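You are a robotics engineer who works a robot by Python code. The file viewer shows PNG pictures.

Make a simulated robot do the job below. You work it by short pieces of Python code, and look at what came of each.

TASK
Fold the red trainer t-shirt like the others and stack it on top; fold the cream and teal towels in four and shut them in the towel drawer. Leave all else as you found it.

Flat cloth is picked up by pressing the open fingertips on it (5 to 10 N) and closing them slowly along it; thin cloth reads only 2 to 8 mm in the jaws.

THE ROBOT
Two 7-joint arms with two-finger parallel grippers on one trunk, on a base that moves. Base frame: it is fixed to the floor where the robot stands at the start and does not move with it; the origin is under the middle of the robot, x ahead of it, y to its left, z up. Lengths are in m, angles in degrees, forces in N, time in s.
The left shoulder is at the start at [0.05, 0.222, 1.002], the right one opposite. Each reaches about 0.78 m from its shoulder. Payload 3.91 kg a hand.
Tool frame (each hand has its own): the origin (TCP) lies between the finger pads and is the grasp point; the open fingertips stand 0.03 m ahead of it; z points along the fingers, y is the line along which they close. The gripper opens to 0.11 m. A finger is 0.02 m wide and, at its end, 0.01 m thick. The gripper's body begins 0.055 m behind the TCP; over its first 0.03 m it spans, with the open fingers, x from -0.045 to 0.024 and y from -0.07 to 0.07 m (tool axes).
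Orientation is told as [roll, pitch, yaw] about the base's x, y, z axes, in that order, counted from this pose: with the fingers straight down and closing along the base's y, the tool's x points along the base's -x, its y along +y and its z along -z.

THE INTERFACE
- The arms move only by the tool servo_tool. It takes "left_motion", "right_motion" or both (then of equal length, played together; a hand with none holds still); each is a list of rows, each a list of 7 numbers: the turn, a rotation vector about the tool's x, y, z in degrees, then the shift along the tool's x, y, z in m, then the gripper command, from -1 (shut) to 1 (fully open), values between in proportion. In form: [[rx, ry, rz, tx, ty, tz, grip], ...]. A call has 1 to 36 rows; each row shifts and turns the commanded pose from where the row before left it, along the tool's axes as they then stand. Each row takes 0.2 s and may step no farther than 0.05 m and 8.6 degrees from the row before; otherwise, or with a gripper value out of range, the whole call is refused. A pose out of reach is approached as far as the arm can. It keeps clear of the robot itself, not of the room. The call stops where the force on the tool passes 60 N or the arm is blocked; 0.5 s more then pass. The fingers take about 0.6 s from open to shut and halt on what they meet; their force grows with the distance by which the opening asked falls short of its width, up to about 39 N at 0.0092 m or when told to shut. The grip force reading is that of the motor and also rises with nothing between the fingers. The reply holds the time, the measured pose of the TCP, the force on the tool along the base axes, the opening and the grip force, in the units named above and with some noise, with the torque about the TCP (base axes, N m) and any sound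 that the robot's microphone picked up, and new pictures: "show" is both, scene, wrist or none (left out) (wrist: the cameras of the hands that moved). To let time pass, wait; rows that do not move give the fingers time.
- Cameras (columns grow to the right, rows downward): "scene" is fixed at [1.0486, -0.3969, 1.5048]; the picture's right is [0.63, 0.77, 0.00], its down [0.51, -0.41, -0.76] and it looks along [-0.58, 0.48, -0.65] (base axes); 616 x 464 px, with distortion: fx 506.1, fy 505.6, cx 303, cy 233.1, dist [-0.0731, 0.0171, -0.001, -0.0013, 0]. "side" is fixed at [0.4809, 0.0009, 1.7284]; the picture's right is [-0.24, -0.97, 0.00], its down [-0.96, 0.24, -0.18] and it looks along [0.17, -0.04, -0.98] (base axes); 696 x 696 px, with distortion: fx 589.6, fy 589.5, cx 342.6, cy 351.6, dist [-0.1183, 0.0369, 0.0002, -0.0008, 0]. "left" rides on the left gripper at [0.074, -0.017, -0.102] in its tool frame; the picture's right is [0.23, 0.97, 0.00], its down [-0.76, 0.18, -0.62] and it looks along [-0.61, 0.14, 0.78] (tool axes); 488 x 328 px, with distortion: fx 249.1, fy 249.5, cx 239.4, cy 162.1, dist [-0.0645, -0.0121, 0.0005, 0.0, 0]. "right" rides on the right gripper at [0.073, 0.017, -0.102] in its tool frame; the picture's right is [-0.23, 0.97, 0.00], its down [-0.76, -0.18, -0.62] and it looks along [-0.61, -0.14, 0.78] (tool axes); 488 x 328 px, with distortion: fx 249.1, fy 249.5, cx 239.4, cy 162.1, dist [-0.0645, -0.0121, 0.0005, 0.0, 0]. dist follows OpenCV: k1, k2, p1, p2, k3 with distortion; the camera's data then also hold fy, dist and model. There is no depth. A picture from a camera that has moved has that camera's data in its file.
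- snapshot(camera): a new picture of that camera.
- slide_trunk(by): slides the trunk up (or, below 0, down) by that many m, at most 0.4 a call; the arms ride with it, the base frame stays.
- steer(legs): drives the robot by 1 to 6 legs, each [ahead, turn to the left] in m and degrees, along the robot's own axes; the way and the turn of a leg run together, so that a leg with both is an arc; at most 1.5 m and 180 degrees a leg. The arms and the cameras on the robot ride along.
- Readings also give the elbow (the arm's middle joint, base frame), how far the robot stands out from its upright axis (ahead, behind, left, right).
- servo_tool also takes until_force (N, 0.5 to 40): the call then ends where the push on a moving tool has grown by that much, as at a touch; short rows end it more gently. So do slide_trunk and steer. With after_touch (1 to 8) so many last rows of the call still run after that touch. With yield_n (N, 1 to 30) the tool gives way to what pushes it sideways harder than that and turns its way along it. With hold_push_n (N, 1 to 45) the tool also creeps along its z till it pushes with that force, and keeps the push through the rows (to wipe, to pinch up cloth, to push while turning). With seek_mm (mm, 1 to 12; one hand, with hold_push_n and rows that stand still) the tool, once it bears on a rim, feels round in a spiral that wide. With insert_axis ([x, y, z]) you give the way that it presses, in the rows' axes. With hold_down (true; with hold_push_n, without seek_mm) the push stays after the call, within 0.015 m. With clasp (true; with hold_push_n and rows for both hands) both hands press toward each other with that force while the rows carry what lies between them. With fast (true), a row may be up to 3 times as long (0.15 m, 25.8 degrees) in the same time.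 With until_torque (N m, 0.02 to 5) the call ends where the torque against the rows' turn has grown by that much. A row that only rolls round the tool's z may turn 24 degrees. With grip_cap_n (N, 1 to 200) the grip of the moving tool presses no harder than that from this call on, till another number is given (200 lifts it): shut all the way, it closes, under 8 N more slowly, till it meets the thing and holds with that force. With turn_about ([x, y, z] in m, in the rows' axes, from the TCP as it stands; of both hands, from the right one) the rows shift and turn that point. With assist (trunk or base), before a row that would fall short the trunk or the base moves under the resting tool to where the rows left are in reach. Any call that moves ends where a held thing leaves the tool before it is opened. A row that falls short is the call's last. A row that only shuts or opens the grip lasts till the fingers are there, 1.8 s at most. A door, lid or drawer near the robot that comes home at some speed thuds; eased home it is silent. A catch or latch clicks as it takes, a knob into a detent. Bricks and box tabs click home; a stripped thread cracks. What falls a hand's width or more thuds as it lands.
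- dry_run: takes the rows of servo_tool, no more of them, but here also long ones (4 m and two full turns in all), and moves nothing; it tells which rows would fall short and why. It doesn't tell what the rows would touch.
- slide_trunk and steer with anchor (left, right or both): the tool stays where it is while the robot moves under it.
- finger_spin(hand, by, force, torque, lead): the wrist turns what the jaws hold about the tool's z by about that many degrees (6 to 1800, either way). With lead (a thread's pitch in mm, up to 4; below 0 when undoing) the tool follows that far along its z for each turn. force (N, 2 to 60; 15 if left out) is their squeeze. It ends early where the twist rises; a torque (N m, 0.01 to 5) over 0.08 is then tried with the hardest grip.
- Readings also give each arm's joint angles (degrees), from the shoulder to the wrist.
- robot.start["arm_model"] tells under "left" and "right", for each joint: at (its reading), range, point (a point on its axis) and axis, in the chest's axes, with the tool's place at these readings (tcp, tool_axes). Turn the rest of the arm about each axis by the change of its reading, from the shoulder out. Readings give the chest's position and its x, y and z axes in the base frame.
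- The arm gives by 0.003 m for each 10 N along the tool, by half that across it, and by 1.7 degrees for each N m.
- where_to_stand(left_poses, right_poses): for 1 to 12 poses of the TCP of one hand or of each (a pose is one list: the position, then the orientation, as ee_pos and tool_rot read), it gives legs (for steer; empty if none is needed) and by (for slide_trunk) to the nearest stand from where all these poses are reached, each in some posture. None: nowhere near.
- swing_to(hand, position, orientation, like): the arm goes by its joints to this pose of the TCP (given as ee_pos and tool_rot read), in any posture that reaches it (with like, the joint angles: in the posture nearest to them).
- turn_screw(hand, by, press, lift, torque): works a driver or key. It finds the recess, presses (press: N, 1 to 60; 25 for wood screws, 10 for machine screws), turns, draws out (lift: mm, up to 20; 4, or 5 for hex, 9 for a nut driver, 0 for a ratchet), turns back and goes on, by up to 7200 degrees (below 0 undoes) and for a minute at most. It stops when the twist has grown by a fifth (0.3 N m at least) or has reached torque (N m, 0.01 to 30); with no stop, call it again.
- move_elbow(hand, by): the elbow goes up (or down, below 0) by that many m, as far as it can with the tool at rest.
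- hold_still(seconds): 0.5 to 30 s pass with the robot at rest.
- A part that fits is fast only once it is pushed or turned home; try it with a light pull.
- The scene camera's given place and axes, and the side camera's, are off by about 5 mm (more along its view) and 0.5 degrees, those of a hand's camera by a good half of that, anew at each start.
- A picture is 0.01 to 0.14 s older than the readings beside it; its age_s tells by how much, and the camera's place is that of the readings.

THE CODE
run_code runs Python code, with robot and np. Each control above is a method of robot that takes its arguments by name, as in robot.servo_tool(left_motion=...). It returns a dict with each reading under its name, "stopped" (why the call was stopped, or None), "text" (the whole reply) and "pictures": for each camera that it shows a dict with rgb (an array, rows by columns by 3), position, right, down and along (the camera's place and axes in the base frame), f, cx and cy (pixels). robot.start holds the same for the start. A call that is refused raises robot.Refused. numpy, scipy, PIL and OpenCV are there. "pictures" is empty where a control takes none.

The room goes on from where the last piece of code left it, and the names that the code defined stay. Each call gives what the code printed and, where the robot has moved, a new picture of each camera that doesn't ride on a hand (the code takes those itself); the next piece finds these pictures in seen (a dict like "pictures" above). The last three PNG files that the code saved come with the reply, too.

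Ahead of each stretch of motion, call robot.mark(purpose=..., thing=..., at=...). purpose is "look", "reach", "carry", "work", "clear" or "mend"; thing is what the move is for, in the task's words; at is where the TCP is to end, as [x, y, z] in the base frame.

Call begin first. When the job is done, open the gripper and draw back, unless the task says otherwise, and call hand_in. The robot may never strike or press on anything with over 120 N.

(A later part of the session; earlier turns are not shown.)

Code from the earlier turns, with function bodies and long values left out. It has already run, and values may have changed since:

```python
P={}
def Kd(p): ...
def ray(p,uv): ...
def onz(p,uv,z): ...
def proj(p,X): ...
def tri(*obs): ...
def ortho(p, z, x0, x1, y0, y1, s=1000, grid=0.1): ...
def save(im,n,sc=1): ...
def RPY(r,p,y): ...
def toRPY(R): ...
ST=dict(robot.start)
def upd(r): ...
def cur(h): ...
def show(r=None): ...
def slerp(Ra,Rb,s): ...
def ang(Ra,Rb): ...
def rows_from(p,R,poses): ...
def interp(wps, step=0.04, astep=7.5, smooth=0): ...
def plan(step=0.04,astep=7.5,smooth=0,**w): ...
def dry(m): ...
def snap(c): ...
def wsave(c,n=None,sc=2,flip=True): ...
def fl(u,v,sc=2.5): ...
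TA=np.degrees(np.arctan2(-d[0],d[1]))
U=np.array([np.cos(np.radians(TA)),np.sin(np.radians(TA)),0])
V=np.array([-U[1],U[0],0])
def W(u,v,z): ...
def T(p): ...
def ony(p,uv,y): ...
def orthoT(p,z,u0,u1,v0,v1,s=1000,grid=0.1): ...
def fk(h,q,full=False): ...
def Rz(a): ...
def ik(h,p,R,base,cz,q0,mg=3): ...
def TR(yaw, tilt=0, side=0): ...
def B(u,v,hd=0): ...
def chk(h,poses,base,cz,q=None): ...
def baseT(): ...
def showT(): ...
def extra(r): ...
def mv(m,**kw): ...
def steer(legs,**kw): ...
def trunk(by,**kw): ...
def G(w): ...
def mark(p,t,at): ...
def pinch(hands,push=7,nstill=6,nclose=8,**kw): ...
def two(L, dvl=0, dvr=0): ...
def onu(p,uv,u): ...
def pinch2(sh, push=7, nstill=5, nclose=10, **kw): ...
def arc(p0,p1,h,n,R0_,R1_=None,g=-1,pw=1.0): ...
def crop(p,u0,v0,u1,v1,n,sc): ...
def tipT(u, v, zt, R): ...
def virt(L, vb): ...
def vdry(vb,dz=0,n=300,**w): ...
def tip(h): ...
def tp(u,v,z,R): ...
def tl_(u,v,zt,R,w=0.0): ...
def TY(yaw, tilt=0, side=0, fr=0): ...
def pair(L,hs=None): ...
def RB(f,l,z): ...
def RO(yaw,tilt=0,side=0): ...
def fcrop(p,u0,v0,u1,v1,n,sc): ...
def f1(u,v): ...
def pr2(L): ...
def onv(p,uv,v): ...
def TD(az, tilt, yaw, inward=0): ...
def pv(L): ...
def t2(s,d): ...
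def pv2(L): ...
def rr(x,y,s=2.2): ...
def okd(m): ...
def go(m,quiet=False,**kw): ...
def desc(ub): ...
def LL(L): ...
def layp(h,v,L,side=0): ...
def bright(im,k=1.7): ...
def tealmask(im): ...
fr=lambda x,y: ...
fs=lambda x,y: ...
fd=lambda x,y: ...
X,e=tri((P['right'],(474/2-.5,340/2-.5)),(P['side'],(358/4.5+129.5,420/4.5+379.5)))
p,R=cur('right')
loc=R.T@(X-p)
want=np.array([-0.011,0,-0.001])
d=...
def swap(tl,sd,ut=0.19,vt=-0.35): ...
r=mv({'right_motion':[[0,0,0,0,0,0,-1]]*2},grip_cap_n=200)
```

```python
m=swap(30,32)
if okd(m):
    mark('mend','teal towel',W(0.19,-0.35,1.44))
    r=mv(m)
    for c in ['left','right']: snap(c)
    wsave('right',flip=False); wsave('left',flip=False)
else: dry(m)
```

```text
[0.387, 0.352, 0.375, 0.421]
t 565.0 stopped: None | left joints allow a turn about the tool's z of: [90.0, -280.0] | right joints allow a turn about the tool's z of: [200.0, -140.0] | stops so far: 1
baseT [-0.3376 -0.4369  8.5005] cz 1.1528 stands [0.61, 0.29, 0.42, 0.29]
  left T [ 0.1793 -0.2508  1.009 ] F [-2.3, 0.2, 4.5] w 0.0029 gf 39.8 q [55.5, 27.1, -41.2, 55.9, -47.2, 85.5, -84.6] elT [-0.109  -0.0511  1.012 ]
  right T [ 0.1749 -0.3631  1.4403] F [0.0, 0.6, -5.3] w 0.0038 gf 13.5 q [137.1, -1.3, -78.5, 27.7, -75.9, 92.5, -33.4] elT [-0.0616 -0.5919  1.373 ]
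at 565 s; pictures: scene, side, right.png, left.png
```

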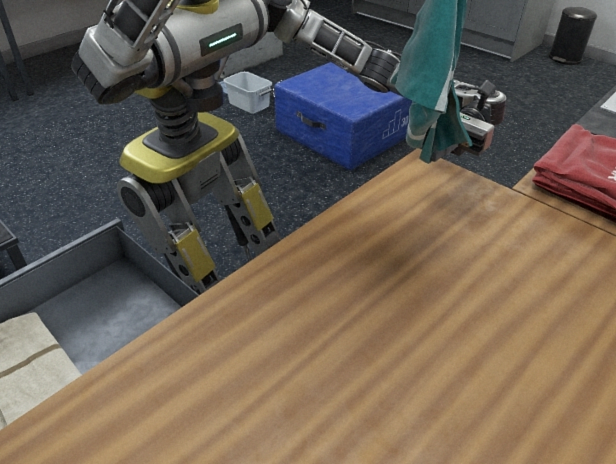

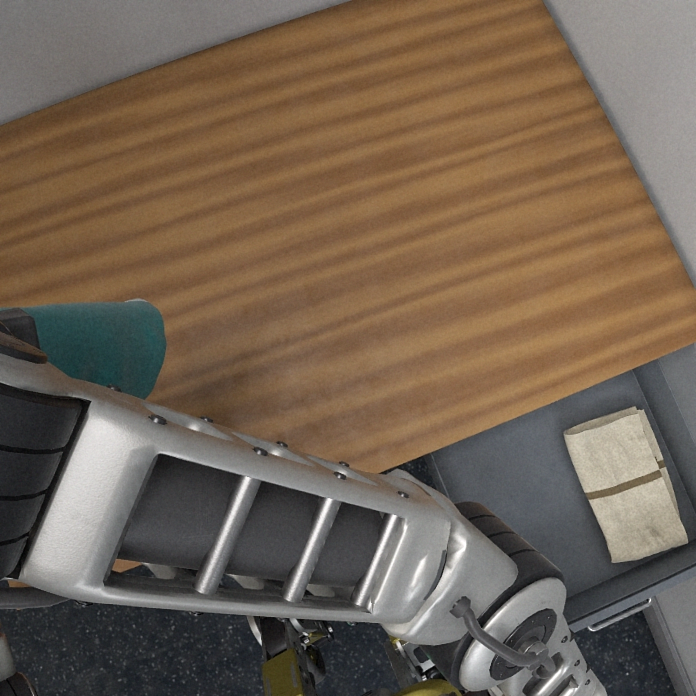

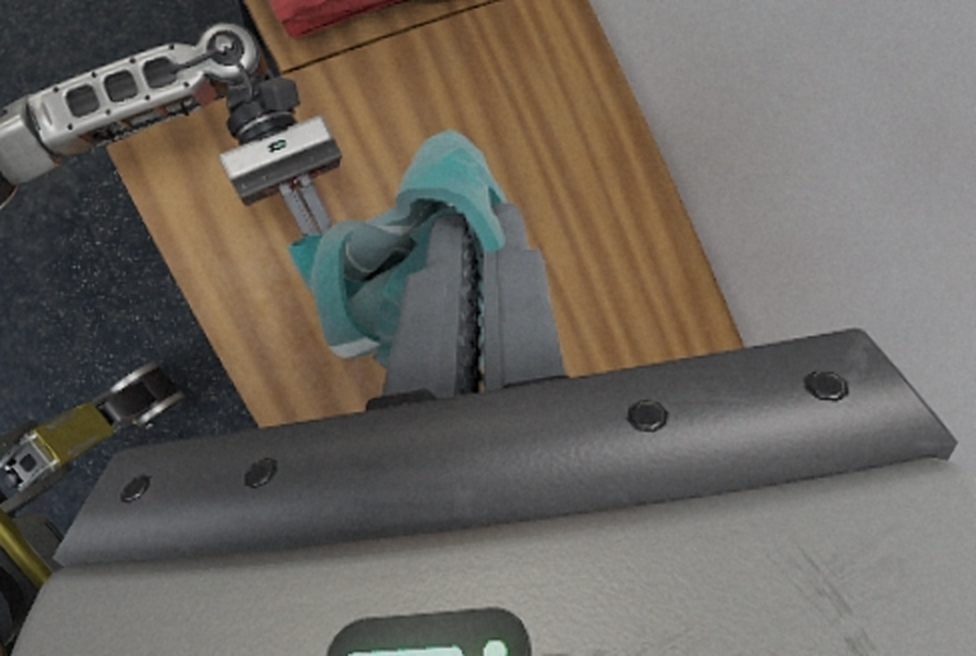

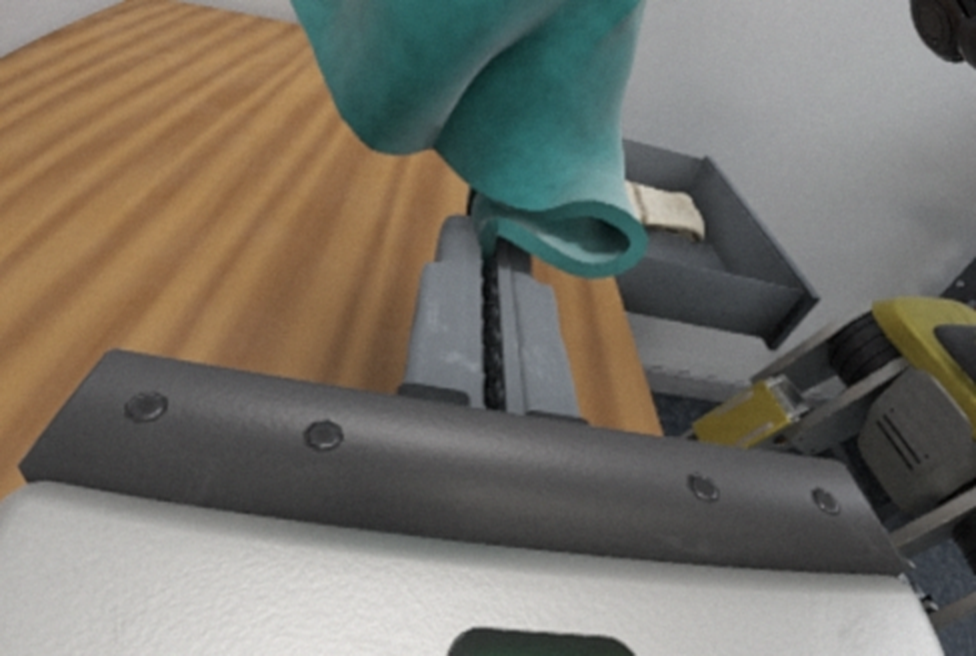

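```python
R=TR(90,0,-85)
m=plan(step=0.03,left=[(W(0.179,-0.245,1.005),R,G(0.02)),(W(0.179,-0.225,0.998),R,G(0.045)),(W(0.179,-0.15,0.995),R,G(0.055))])
if okd(m):
    r=mv(m)
    upd(robot.hold_still(seconds=6))
    for c in ['scene','side','left','right']: snap(c)
    wsave('right',flip=False); wsave('left',flip=False); crop(P['scene'],350,0,550,220,'sc.png',4)
    print(ST['right_width'],ST['right_grasp_force'])
else: dry(m)
```

```text
t 568.2 stopped: None | left joints allow a turn about the tool's z of: [80.0, -270.0] | stops so far: 1
baseT [-0.3376 -0.4369  8.4005] cz 1.1528 stands [0.62, 0.29, 0.44, 0.29]
  left T [ 0.1792 -0.1496  0.9941] F [-0.7, -1.0, 0.5] w 0.0545 gf 0.0 q [62.9, 28.2, -41.3, 31.7, -47.9, 103.5, -95.3] elT [-0.095  -0.0437  1.044 ]
  right T [ 0.1749 -0.3634  1.4417] F [-0.1, -0.5, -1.4] w 0.0036 gf 13.4 q [137.1, -1.1, -78.4, 27.9, -75.9, 92.2, -33.2] elT [-0.0617 -0.5929  1.373 ]
0.0036 13.0
at 575 s; pictures: scene, side, right.png, left.png, sc.png
```

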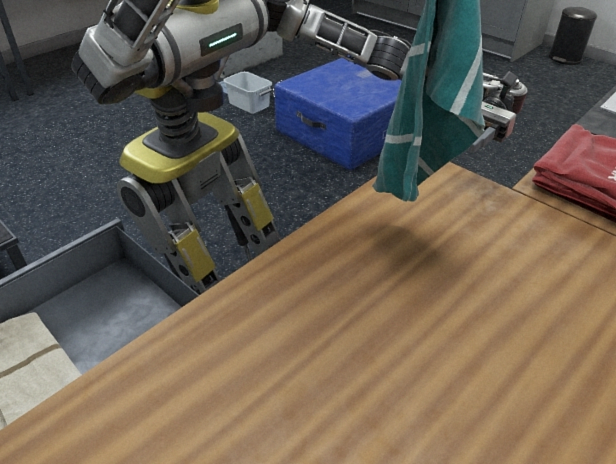

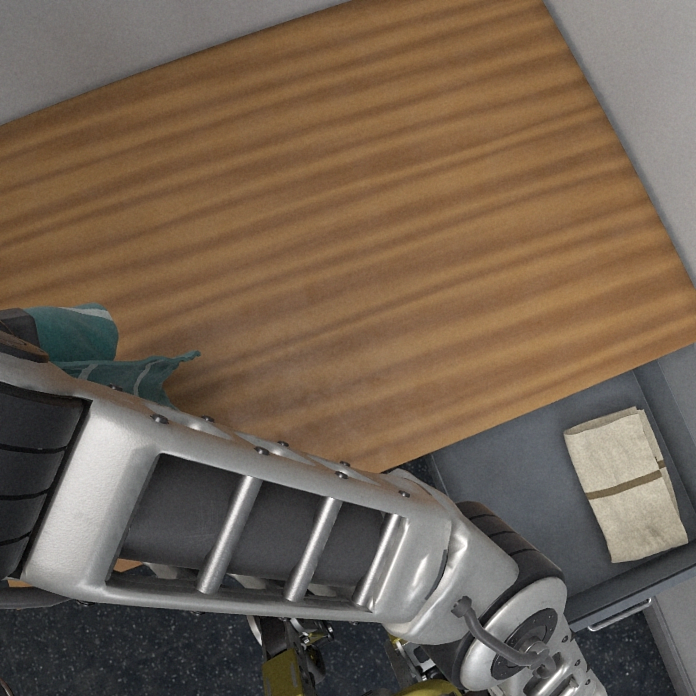

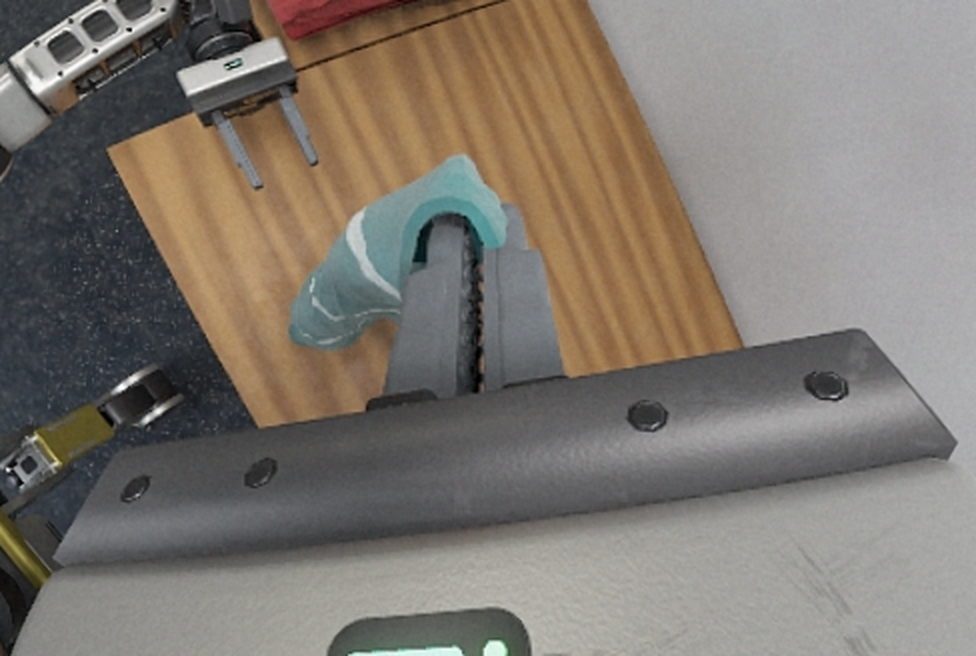

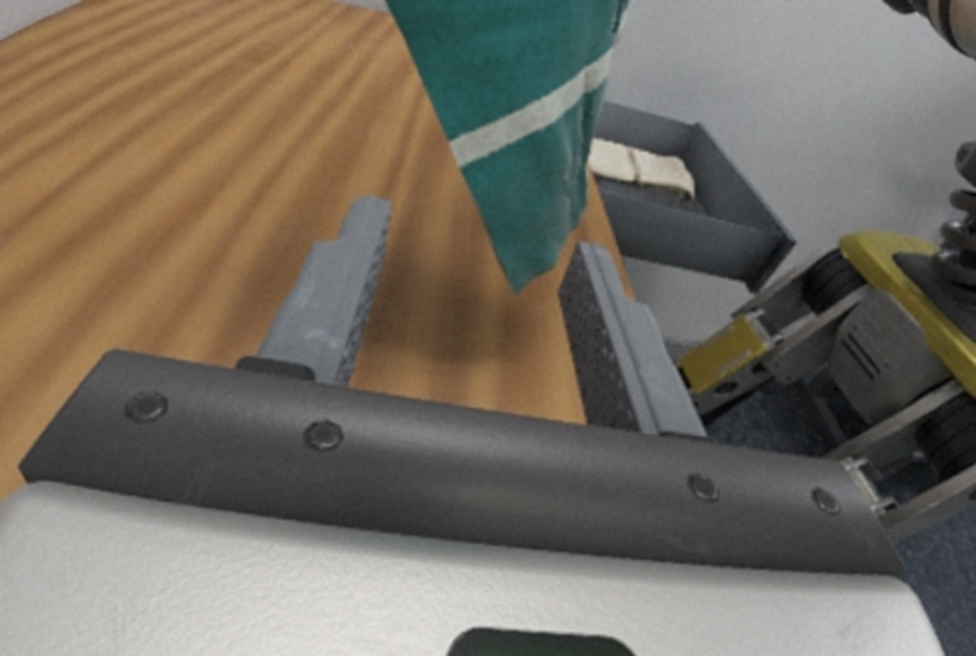

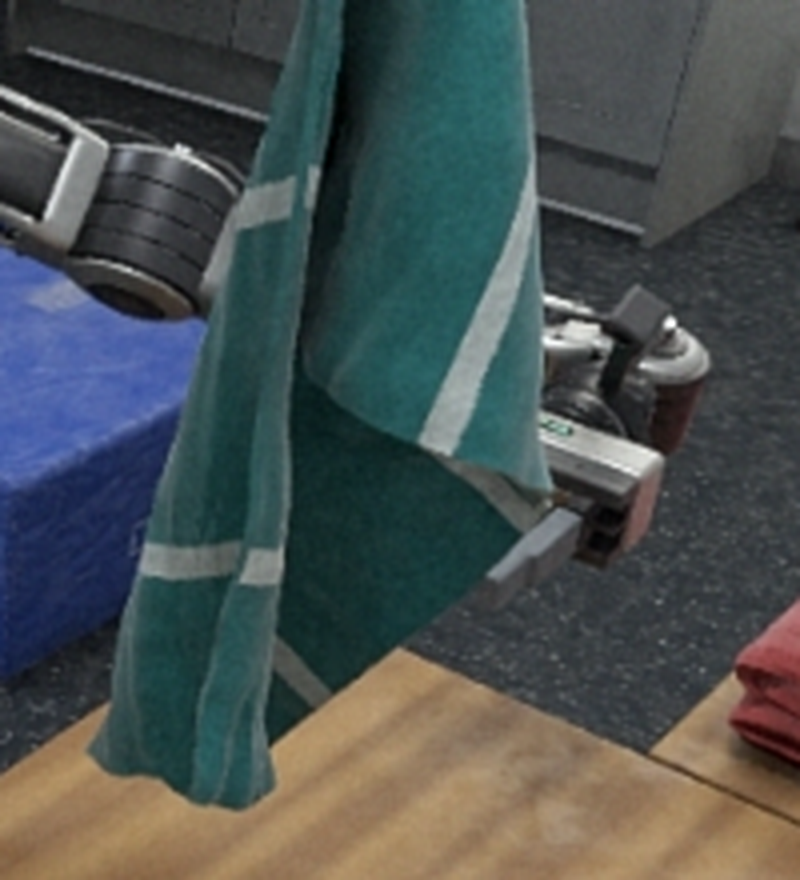

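```python
crop(P['scene'],360,110,450,215,'sc.png',8); crop(P['side'],90,320,220,420,'sd.png',7)
for a in [(417,198),(412,202),(373,188)]:
    X,e=tri((P['scene'],a),(P['side'],(199,354))); print(a,T(X),e)
for a in [(417,198),(412,202),(373,188)]:
    X,e=tri((P['scene'],a),(P['left'],(259,146))); print(a,T(X),e)
p,R=cur('right'); RT=Rz(-TA)@R; print(RT, T(tip('right')))
tt=tip('right')
for ang_ in (-60,-90,-120):
    for (du,dv) in [(0,0),(0,-0.08),(-0.04,-0.15)]:
        L=[(tt+ (du*U+dv*V)*s-0.03*(Rz(ang_*s)@R)[:,2],Rz(ang_*s)@R,-1) for s in (0.33,0.66,1)]
        print(ang_,du,dv,robot.dry_run(**plan(right=L))['text'][:160])
```

```text
(417, 198) [ 0.2343 -0.4214  1.0112] [0.011, 0.011]
(412, 202) [ 0.2324 -0.4232  1.004 ] [0.0064, 0.0064]
(373, 188) [ 0.2028 -0.4494  1.0392] [0.0214, 0.0214]
(417, 198) [ 0.1507 -0.267   0.8986] [0.0141, 0.0141]
(412, 202) [ 0.1473 -0.2768  0.8912] [0.0132, 0.0132]
(373, 188) [ 0.1071 -0.307   0.8896] [0.0254, 0.0254]
[[-0.0044  0.8665  0.4991]
 [ 0.8471 -0.262   0.4624]
 [ 0.5314  0.4248 -0.7329]] [ 0.1897 -0.3493  1.4198]
-60 0 0 right hand would fall short: row 6, 7, 8, 9 (row 6: the arm is stretched; short by 0.002 m and 5.0 degrees; no clear posture reaches the last pose from here; it
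-60 0 -0.08 every row is in reach
-60 -0.04 -0.15 every row is in reach
-90 0 0 right hand would fall short: row 5, 6, 7, 8, 9, 10, 11, 12, 13 (row 5: the arm is stretched; short by 0.003 m and 6.0 degrees; no clear posture reaches the last
-90 0 -0.08 right hand would fall short: row 7, 8, 9, 10, 11, 12, 13 (row 7: the arm is stretched; short by 0.002 m and 3.0 degrees; no clear posture reaches the last pose 
-90 -0.04 -0.15 every row is in reach
-120 0 0 right hand would fall short: row 6, 7, 8, 9, 10, 11, 12, 13, 14, 15, 16, 17, 18 (row 6: the arm is stretched; short by 0.002 m and 5.0 degrees; no clear posture
-120 0 -0.08 right hand would fall short: row 8, 9, 10, 11, 12, 13, 14, 15, 16, 17, 18 (row 8: the arm is stretched; short by 0.002 m and 5.0 degrees; no clear posture reach
-120 -0.04 -0.15 right hand would fall short: row 11, 12, 13, 14, 15, 16, 17, 18 (row 11: the arm would meet the robot's body; short by 0.003 m and 4.0 degrees; no clear posture
at 576 s; pictures: scene, side, sc.png, sd.png
```

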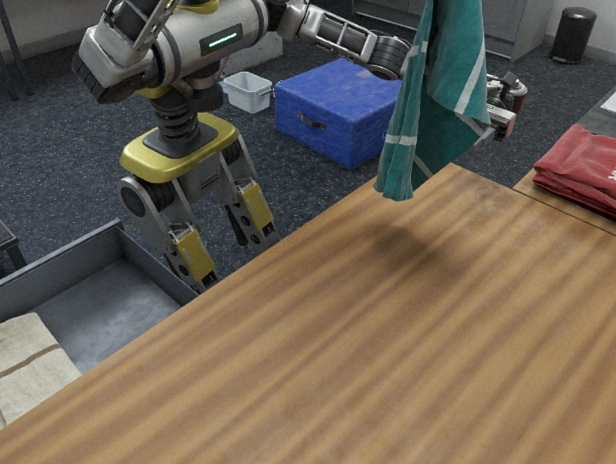

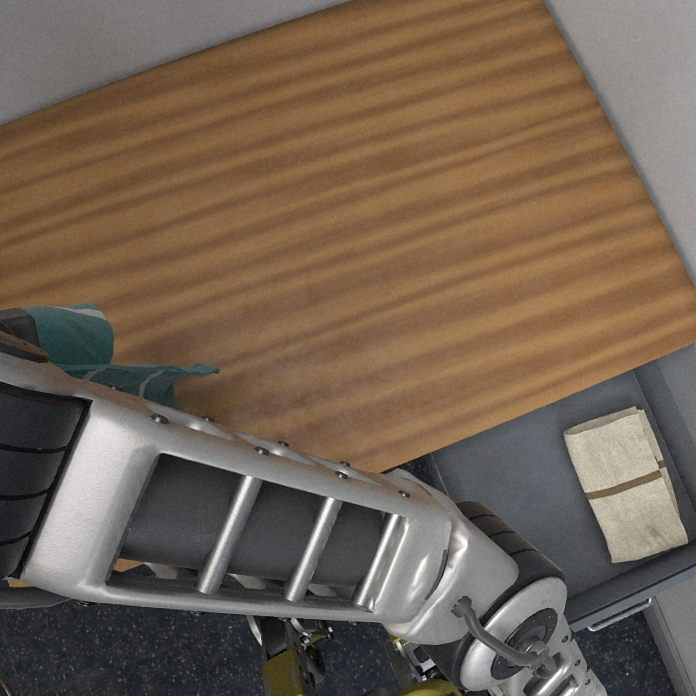

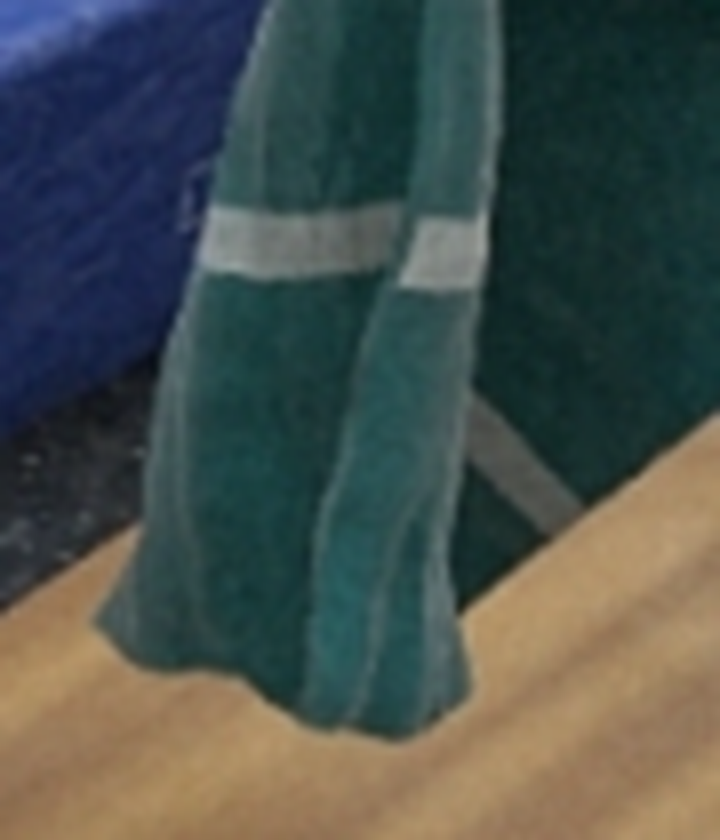

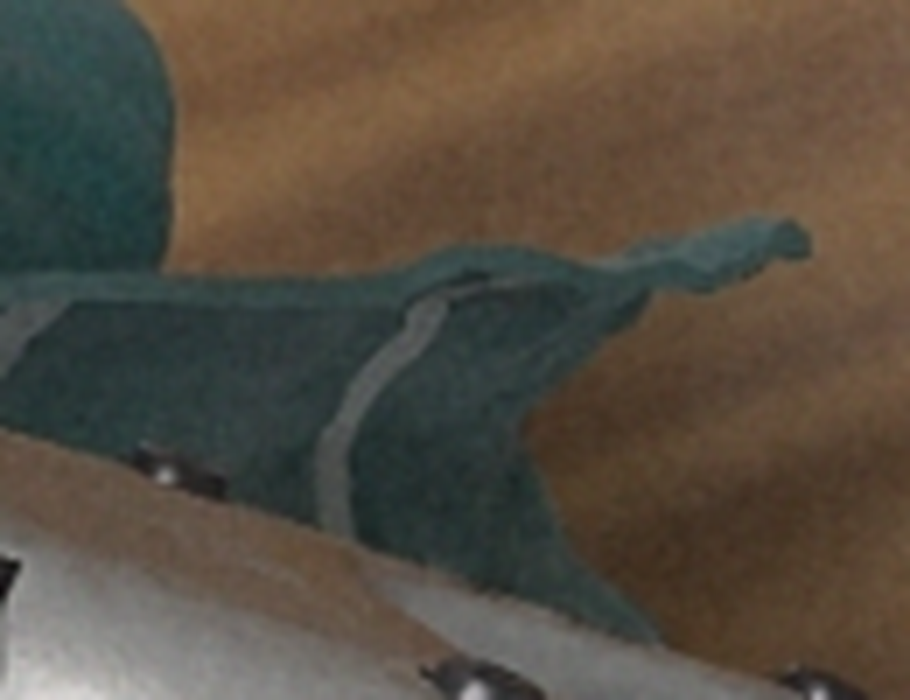

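```python
prof=np.array([3,6,9,11,12,12,12,12,12,12,12,11,9,7,5,3,2],float); print(prof.sum())
m={'right_motion':[[0,0,float(a),0,0,0,-1] for a in prof]}
if okd(m):
    mark('mend','teal towel',cur('right')[0])
    r=mv(m)
    upd(robot.hold_still(seconds=10))
    for c in ['scene','side','left','right']: snap(c)
    wsave('right',flip=False); wsave('left',flip=False); crop(P['scene'],350,0,550,220,'sc.png',4)
    print(ST['right_width'],ST['right_grasp_force'])
else: dry(m)
```

```text
150.0
t 579.7 stopped: None | right joints allow a turn about the tool's z of: [50.0, -290.0] | stops so far: 1
baseT [-0.3376 -0.4369  8.5005] cz 1.1528 stands [0.62, 0.29, 0.44, 0.29]
  left T [ 0.1794 -0.1495  0.9945] F [-1.8, -1.0, 1.7] w 0.0545 gf 0.1 q [63.0, 28.2, -41.3, 31.7, -47.9, 103.5, -95.2] elT [-0.095  -0.0437  1.044 ]
  right T [ 0.1753 -0.3631  1.4425] F [-0.5, -1.1, -1.2] w 0.0036 gf 12.8 q [138.4, -1.8, -83.0, 26.3, -71.7, 91.6, 115.8] elT [-0.0663 -0.5893  1.376 ]
0.0036 12.9
at 590 s; pictures: scene, side, right.png, left.png, sc.png
```

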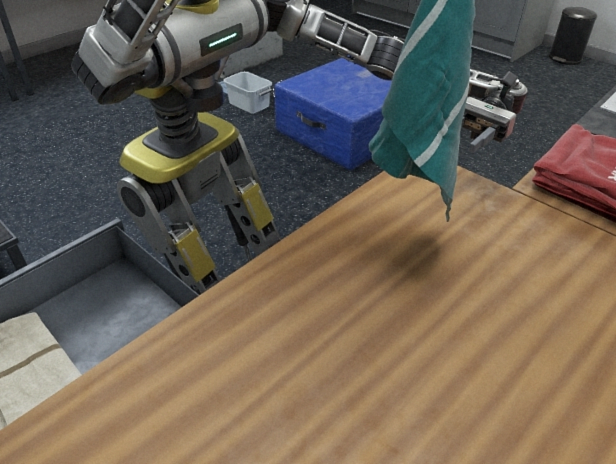

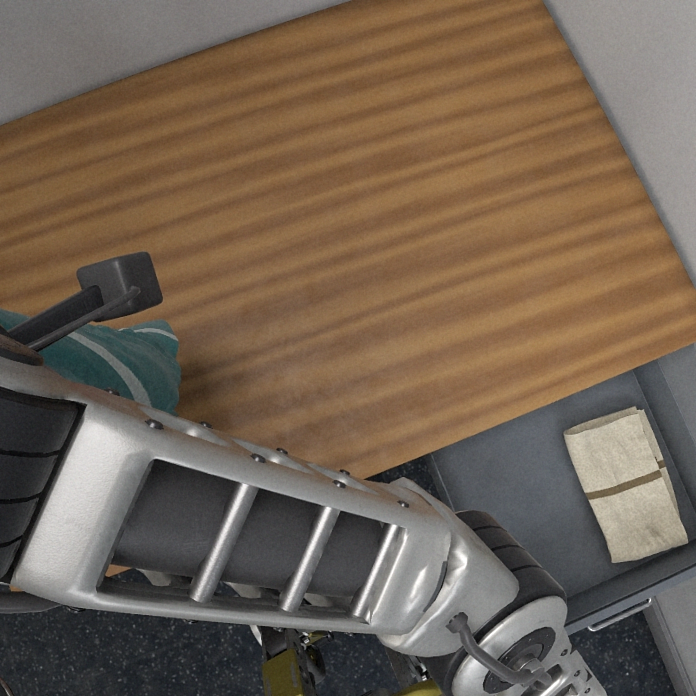

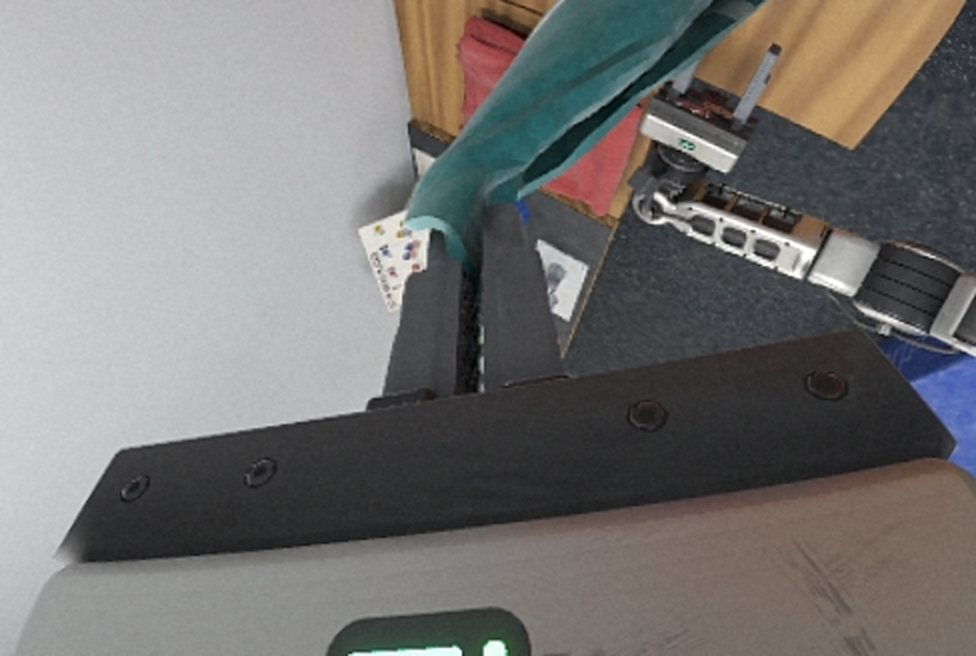

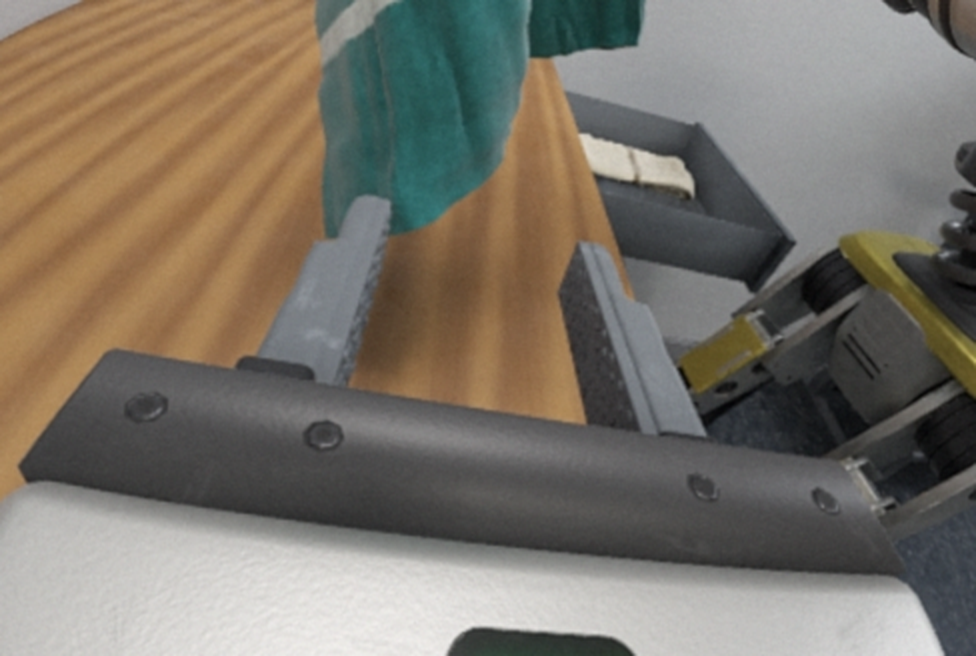

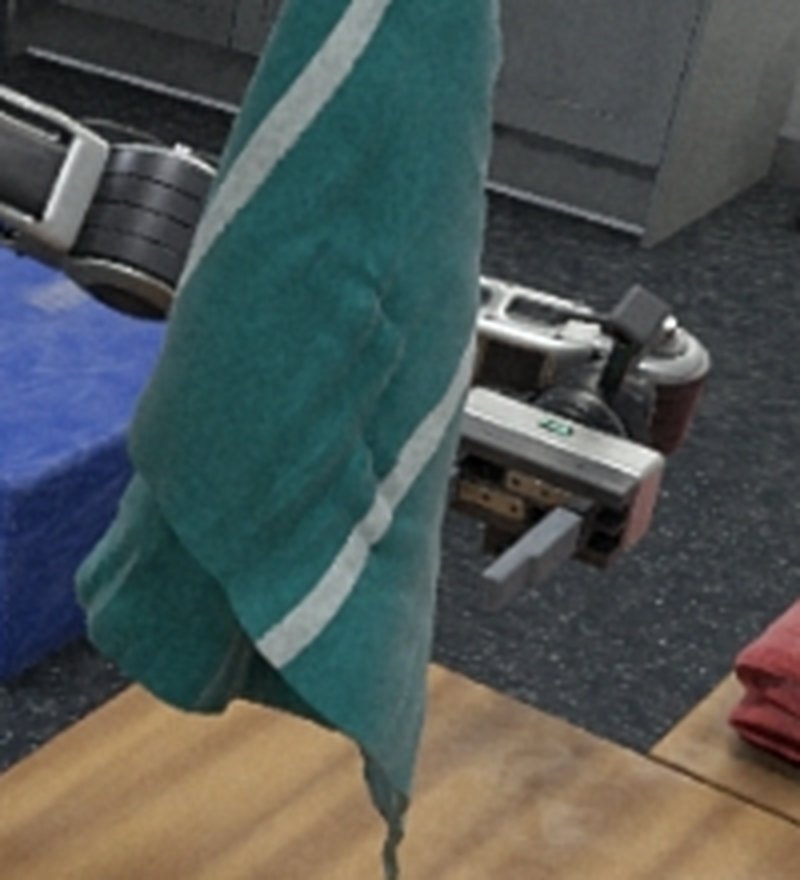

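```python
for i in range(5):
    upd(robot.hold_still(seconds=1.1))
    for c in ['scene','left']: snap(c)
    M=tealmask(P['left']['rgb'])[0:60,230:380]; ys,xs=np.nonzero(M); k=np.argsort(xs+ys)[-5:]
    M2=tealmask(P['scene']['rgb'])[120:185,345:400]; y2,x2=np.nonzero(M2); k2=np.argsort(x2)[:5]
    print(ST['time'],xs[k].mean()+230,ys[k].mean(),x2[k2].mean()+345,y2[k2].mean()+120)
crop(P['left'],200,0,360,90,'l.png',6); crop(P['scene'],350,90,470,230,'sc.png',6)
```

```text
591.0 314.6 18.8 368.8 147.4
592.1 314.6 18.8 368.0 148.0
593.2 315.4 19.6 369.0 147.8
594.3 315.4 20.2 369.0 147.0
595.4 313.6 17.8 367.8 147.8
at 595 s; pictures: scene, side, l.png, sc.png
```

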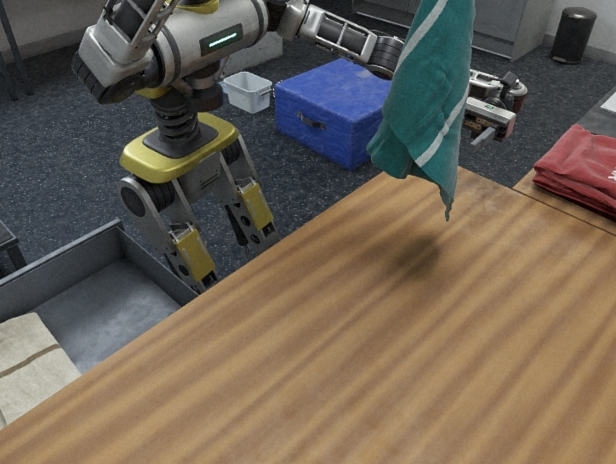

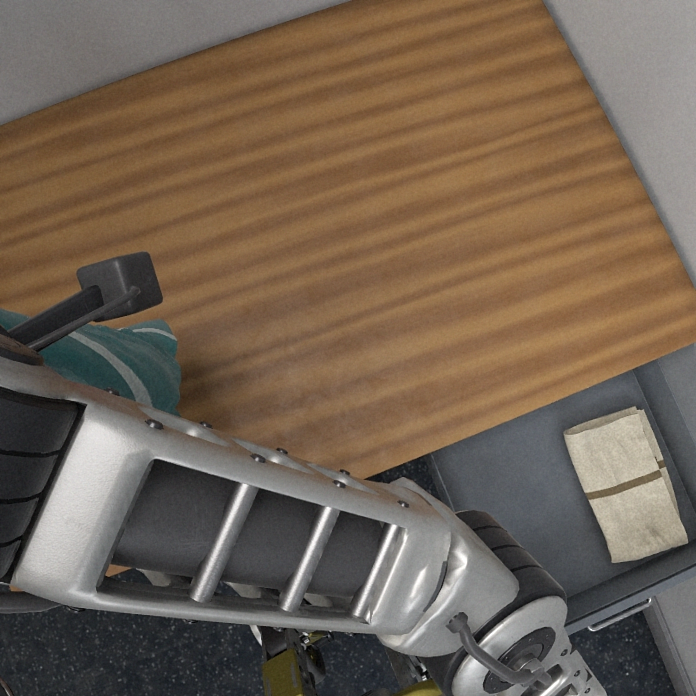

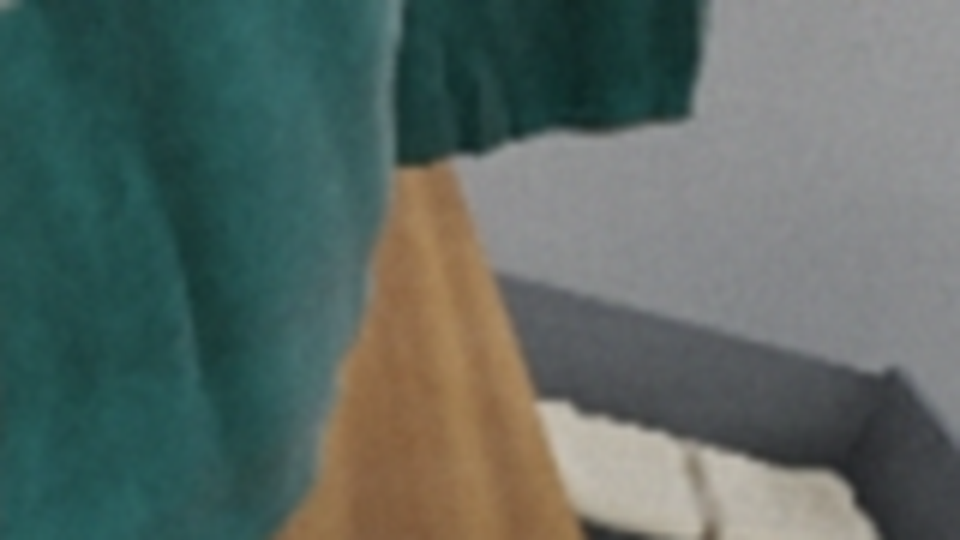

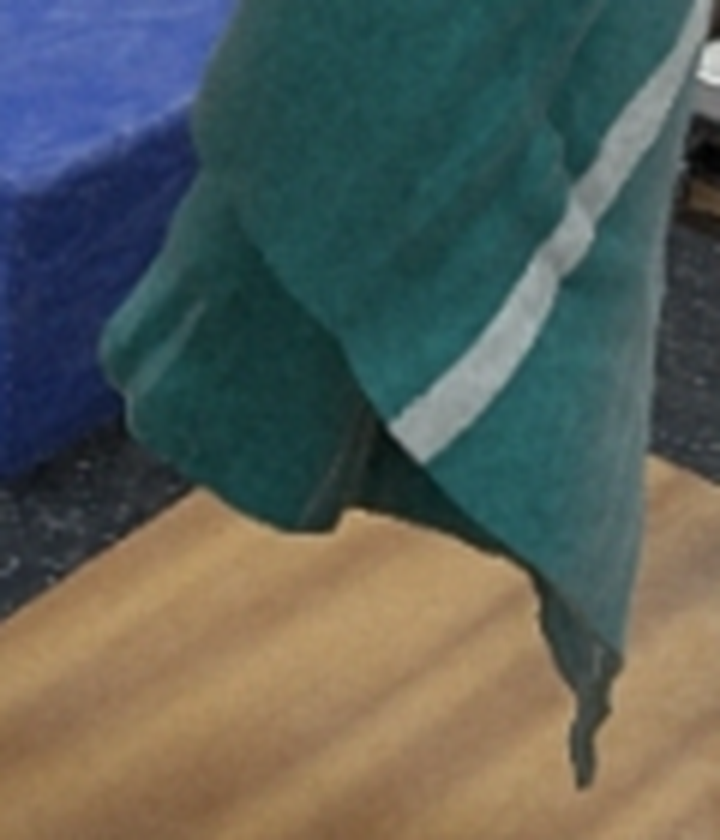

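```python
fL=lambda x,y:(x/6+200-0.5,y/6-0.5); fs=lambda x,y:(x/6+350-0.5,y/6+90-0.5)
def curve(pts,n=10):
    c=np.array(pts,float); return np.concatenate([np.linspace(a,b,n) for a,b in zip(c[:-1],c[1:])])
for s in [(100,355),(110,335),(128,400),(130,435)]:
    X,e=tri((P['left'],fL(692,118)),(P['scene'],fs(*s))); print(s,T(X),e)
lc=curve([(692,118),(610,132),(550,130),(480,155),(400,168)])
for s in [(100,355),(128,400),(130,435),(200,485),(280,532),(335,530)]:
    best=min(((tri((P['scene'],fs(*s)),(P['left'],fL(*q))),q) for q in lc),key=lambda t:t[0][1][0])
    print(s,T(best[0][0]),best[0][1],best[1])
```

```text
(100, 355) [ 0.1007 -0.3679  1.0246] [0.0015, 0.0015]
(110, 335) [ 0.101  -0.3623  1.027 ] [0.0036, 0.0036]
(128, 400) [ 0.1066 -0.3666  1.0191] [0.0064, 0.0064]
(130, 435) [ 0.1087 -0.3712  1.015 ] [0.0112, 0.0112]
(100, 355) [ 0.1007 -0.3679  1.0246] [0.0015, 0.0015] [692. 118.]
(128, 400) [ 0.1136 -0.3708  1.0173] [0.0001, 0.0001] [619.1111 130.4444]
(130, 435) [ 0.1219 -0.3799  1.0128] [0.0001, 0.0001] [563.3333 130.4444]
(200, 485) [ 0.1443 -0.3739  1.0028] [0.0001, 0.0001] [444.4444 160.7778]
(280, 532) [ 0.1606 -0.3638  0.9969] [0.0086, 0.0086] [400. 168.]
(335, 530) [ 0.1665 -0.3493  0.9977] [0.0133, 0.0133] [400. 168.]
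at 595 s; pictures: none, as the robot has not moved
```

```python
def HZ(az,tl=88): return Rz(az)@TR(180,tl)
def try_az(az,back=0.075,doit=False):
    R=HZ(az); C=W(0.101,-0.368,1.037); pre=C-back*R[:,2]
    L=[(W(0.11,-0.165,1.01),HZ(-90+(az+90)*0.3,86),G(0.055)),(W(0.045,-0.25,1.03),HZ(-90+(az+90)*0.7,87),G(0.055)),(pre,R,G(0.055))]
    return L,(C,R,G(0.05))
for az in (-20,-28,-35):
    L,f=try_az(az); print(az,robot.dry_run(**plan(smooth=1,left=L+[f]))['text'][:300])
```

```text
-20 left hand would fall short: row 9 (row 9: joint 4 at its end (1 is at the shoulder); short by 0.008 m and 2.0 degrees; another posture of the arm reaches the last pose; with assist the robot looks for a place from which the rows are in reach)
-28 every row is in reach
-35 every row is in reach
at 595 s; pictures: scene, side
```

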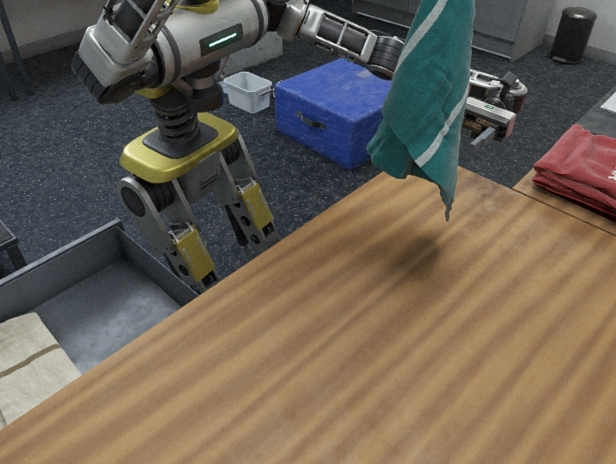

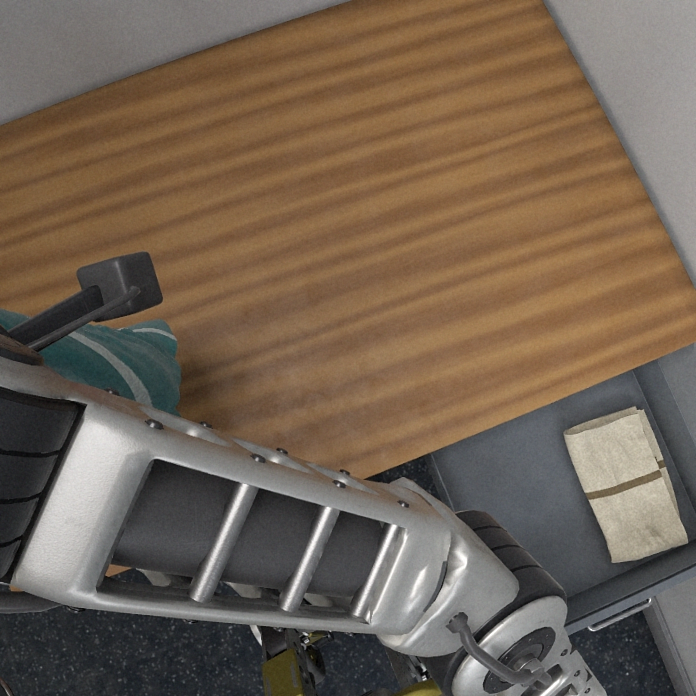

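```python
L,f=try_az(-28); m=plan(smooth=1,left=L)
mark('mend','teal towel',f[0]); r=mv(m)
for c in ['scene','left']: snap(c)
wsave('left',flip=False); crop(P['scene'],300,70,470,230,'sc.png',5)
```

```text
t 598.5 stopped: None | left joints allow a turn about the tool's z of: [0.0, 0.0] | stops so far: 1
baseT [-0.3376 -0.4369  8.5005] cz 1.1528 stands [0.55, 0.29, 0.51, 0.29]
  left T [ 0.0375 -0.3332  1.0386] F [-2.5, -0.5, 0.2] w 0.0545 gf 0.1 q [57.6, 52.6, -88.1, 143.6, -27.1, -54.1, -93.3] elT [-0.1876  0.0392  1.048 ]
  right T [ 0.1748 -0.3626  1.442 ] F [0.2, -0.3, 0.0] w 0.0036 gf 12.5 q [138.3, -1.7, -82.8, 26.4, -71.5, 91.6, 115.9] elT [-0.0654 -0.5904  1.376 ]
at 599 s; pictures: scene, side, left.png, sc.png
```

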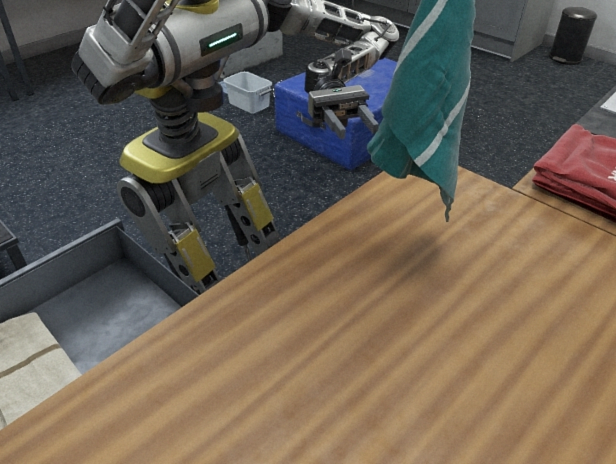

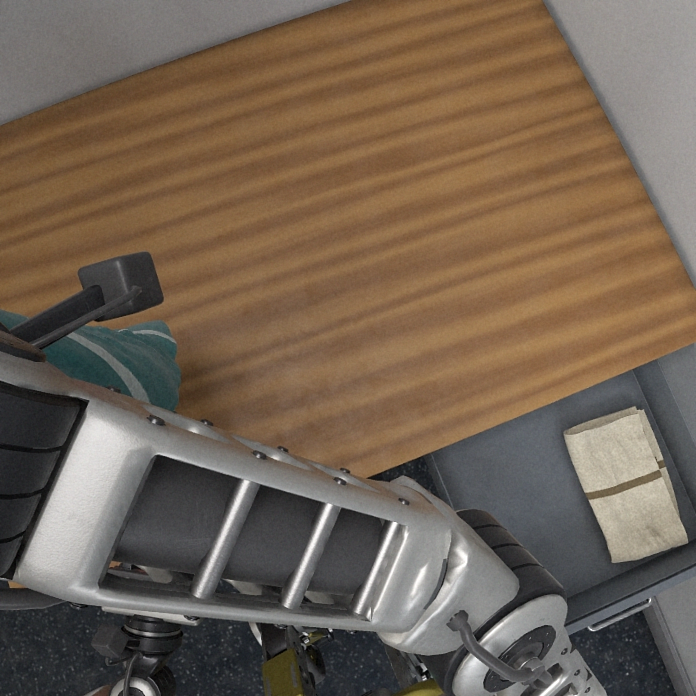

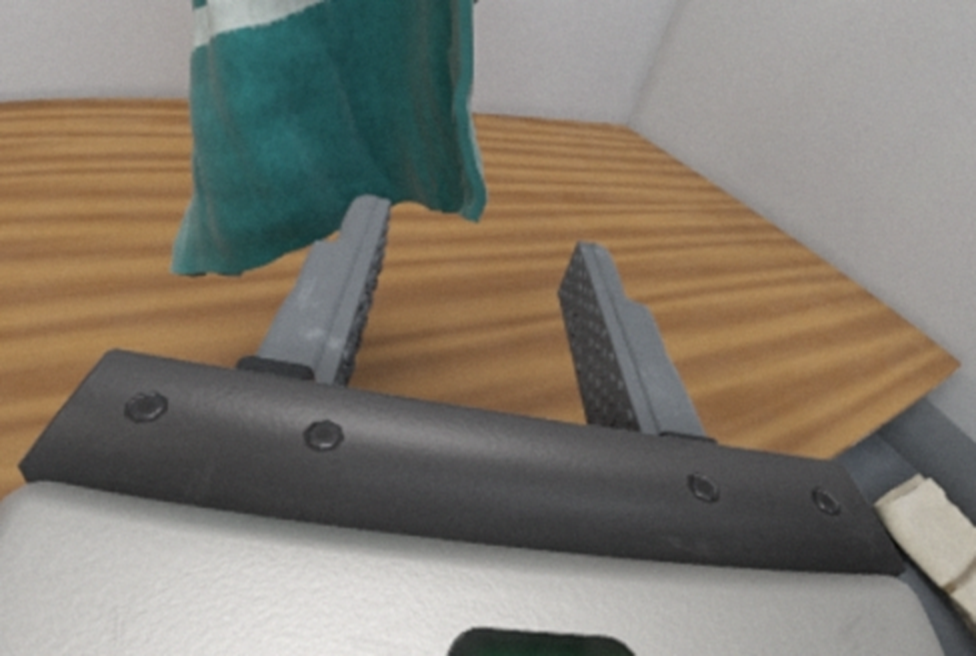

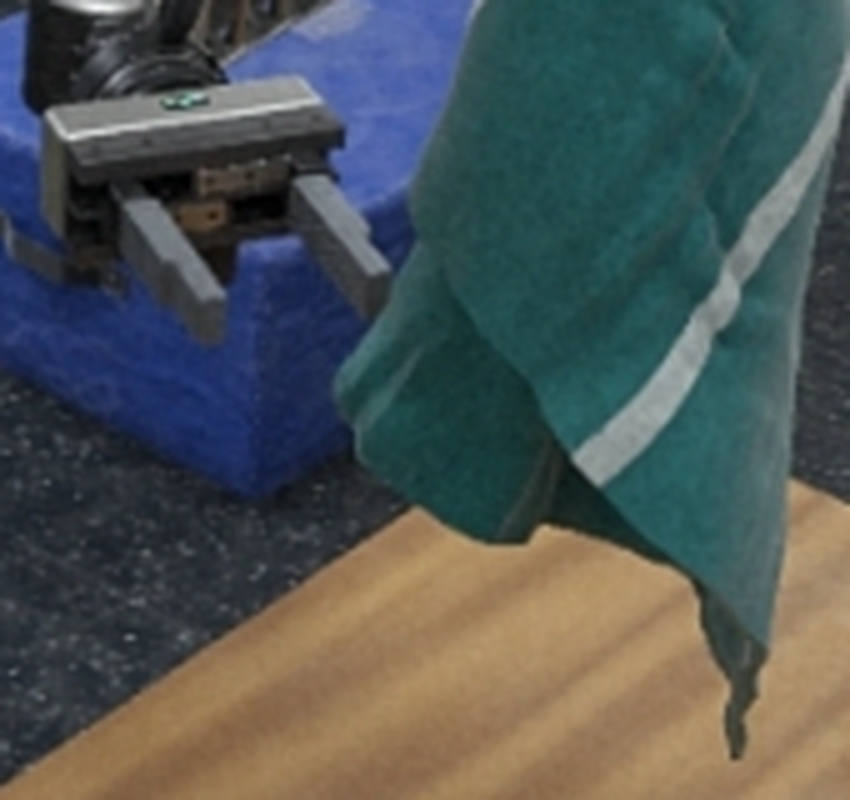

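```python
X,e=tri((P['left'],(475/2-.5,220/2-.5)),(P['scene'],(335/5+299.5,395/5+69.5))); print(T(X),e)
R=HZ(-26,80); goal=X+0.011*R[:,0]+0.001*R[:,2]; print(T(goal))
m=plan(step=0.02,left=[(goal,R,G(0.046))])
if okd(m):
    r=mv(m)
    for c in ['scene','left']: snap(c)
    wsave('left',flip=False); crop(P['scene'],300,70,470,230,'sc.png',5)
else: dry(m)
```

```text
[ 0.0986 -0.3657  1.0246] [0.0003, 0.0003]
[ 0.1012 -0.3669  1.0352]
t 601.2 stopped: None | left joints allow a turn about the tool's z of: [140.0, -200.0] | stops so far: 1
baseT [-0.3376 -0.4369  8.5005] cz 1.1528 stands [0.55, 0.29, 0.46, 0.29]
  left T [ 0.0989 -0.3669  1.0371] F [-2.6, -1.5, 1.3] w 0.0456 gf 0.2 q [67.5, 39.7, -86.6, 132.0, -6.3, -58.2, -100.2] elT [-0.1242 -0.0019  1.061 ]
  right T [ 0.1751 -0.363   1.442 ] F [-0.1, -0.6, -0.9] w 0.0036 gf 12.9 q [138.3, -1.7, -82.8, 26.4, -71.5, 91.6, 115.9] elT [-0.0654 -0.5904  1.376 ]
at 601 s; pictures: scene, side, left.png, sc.png
```

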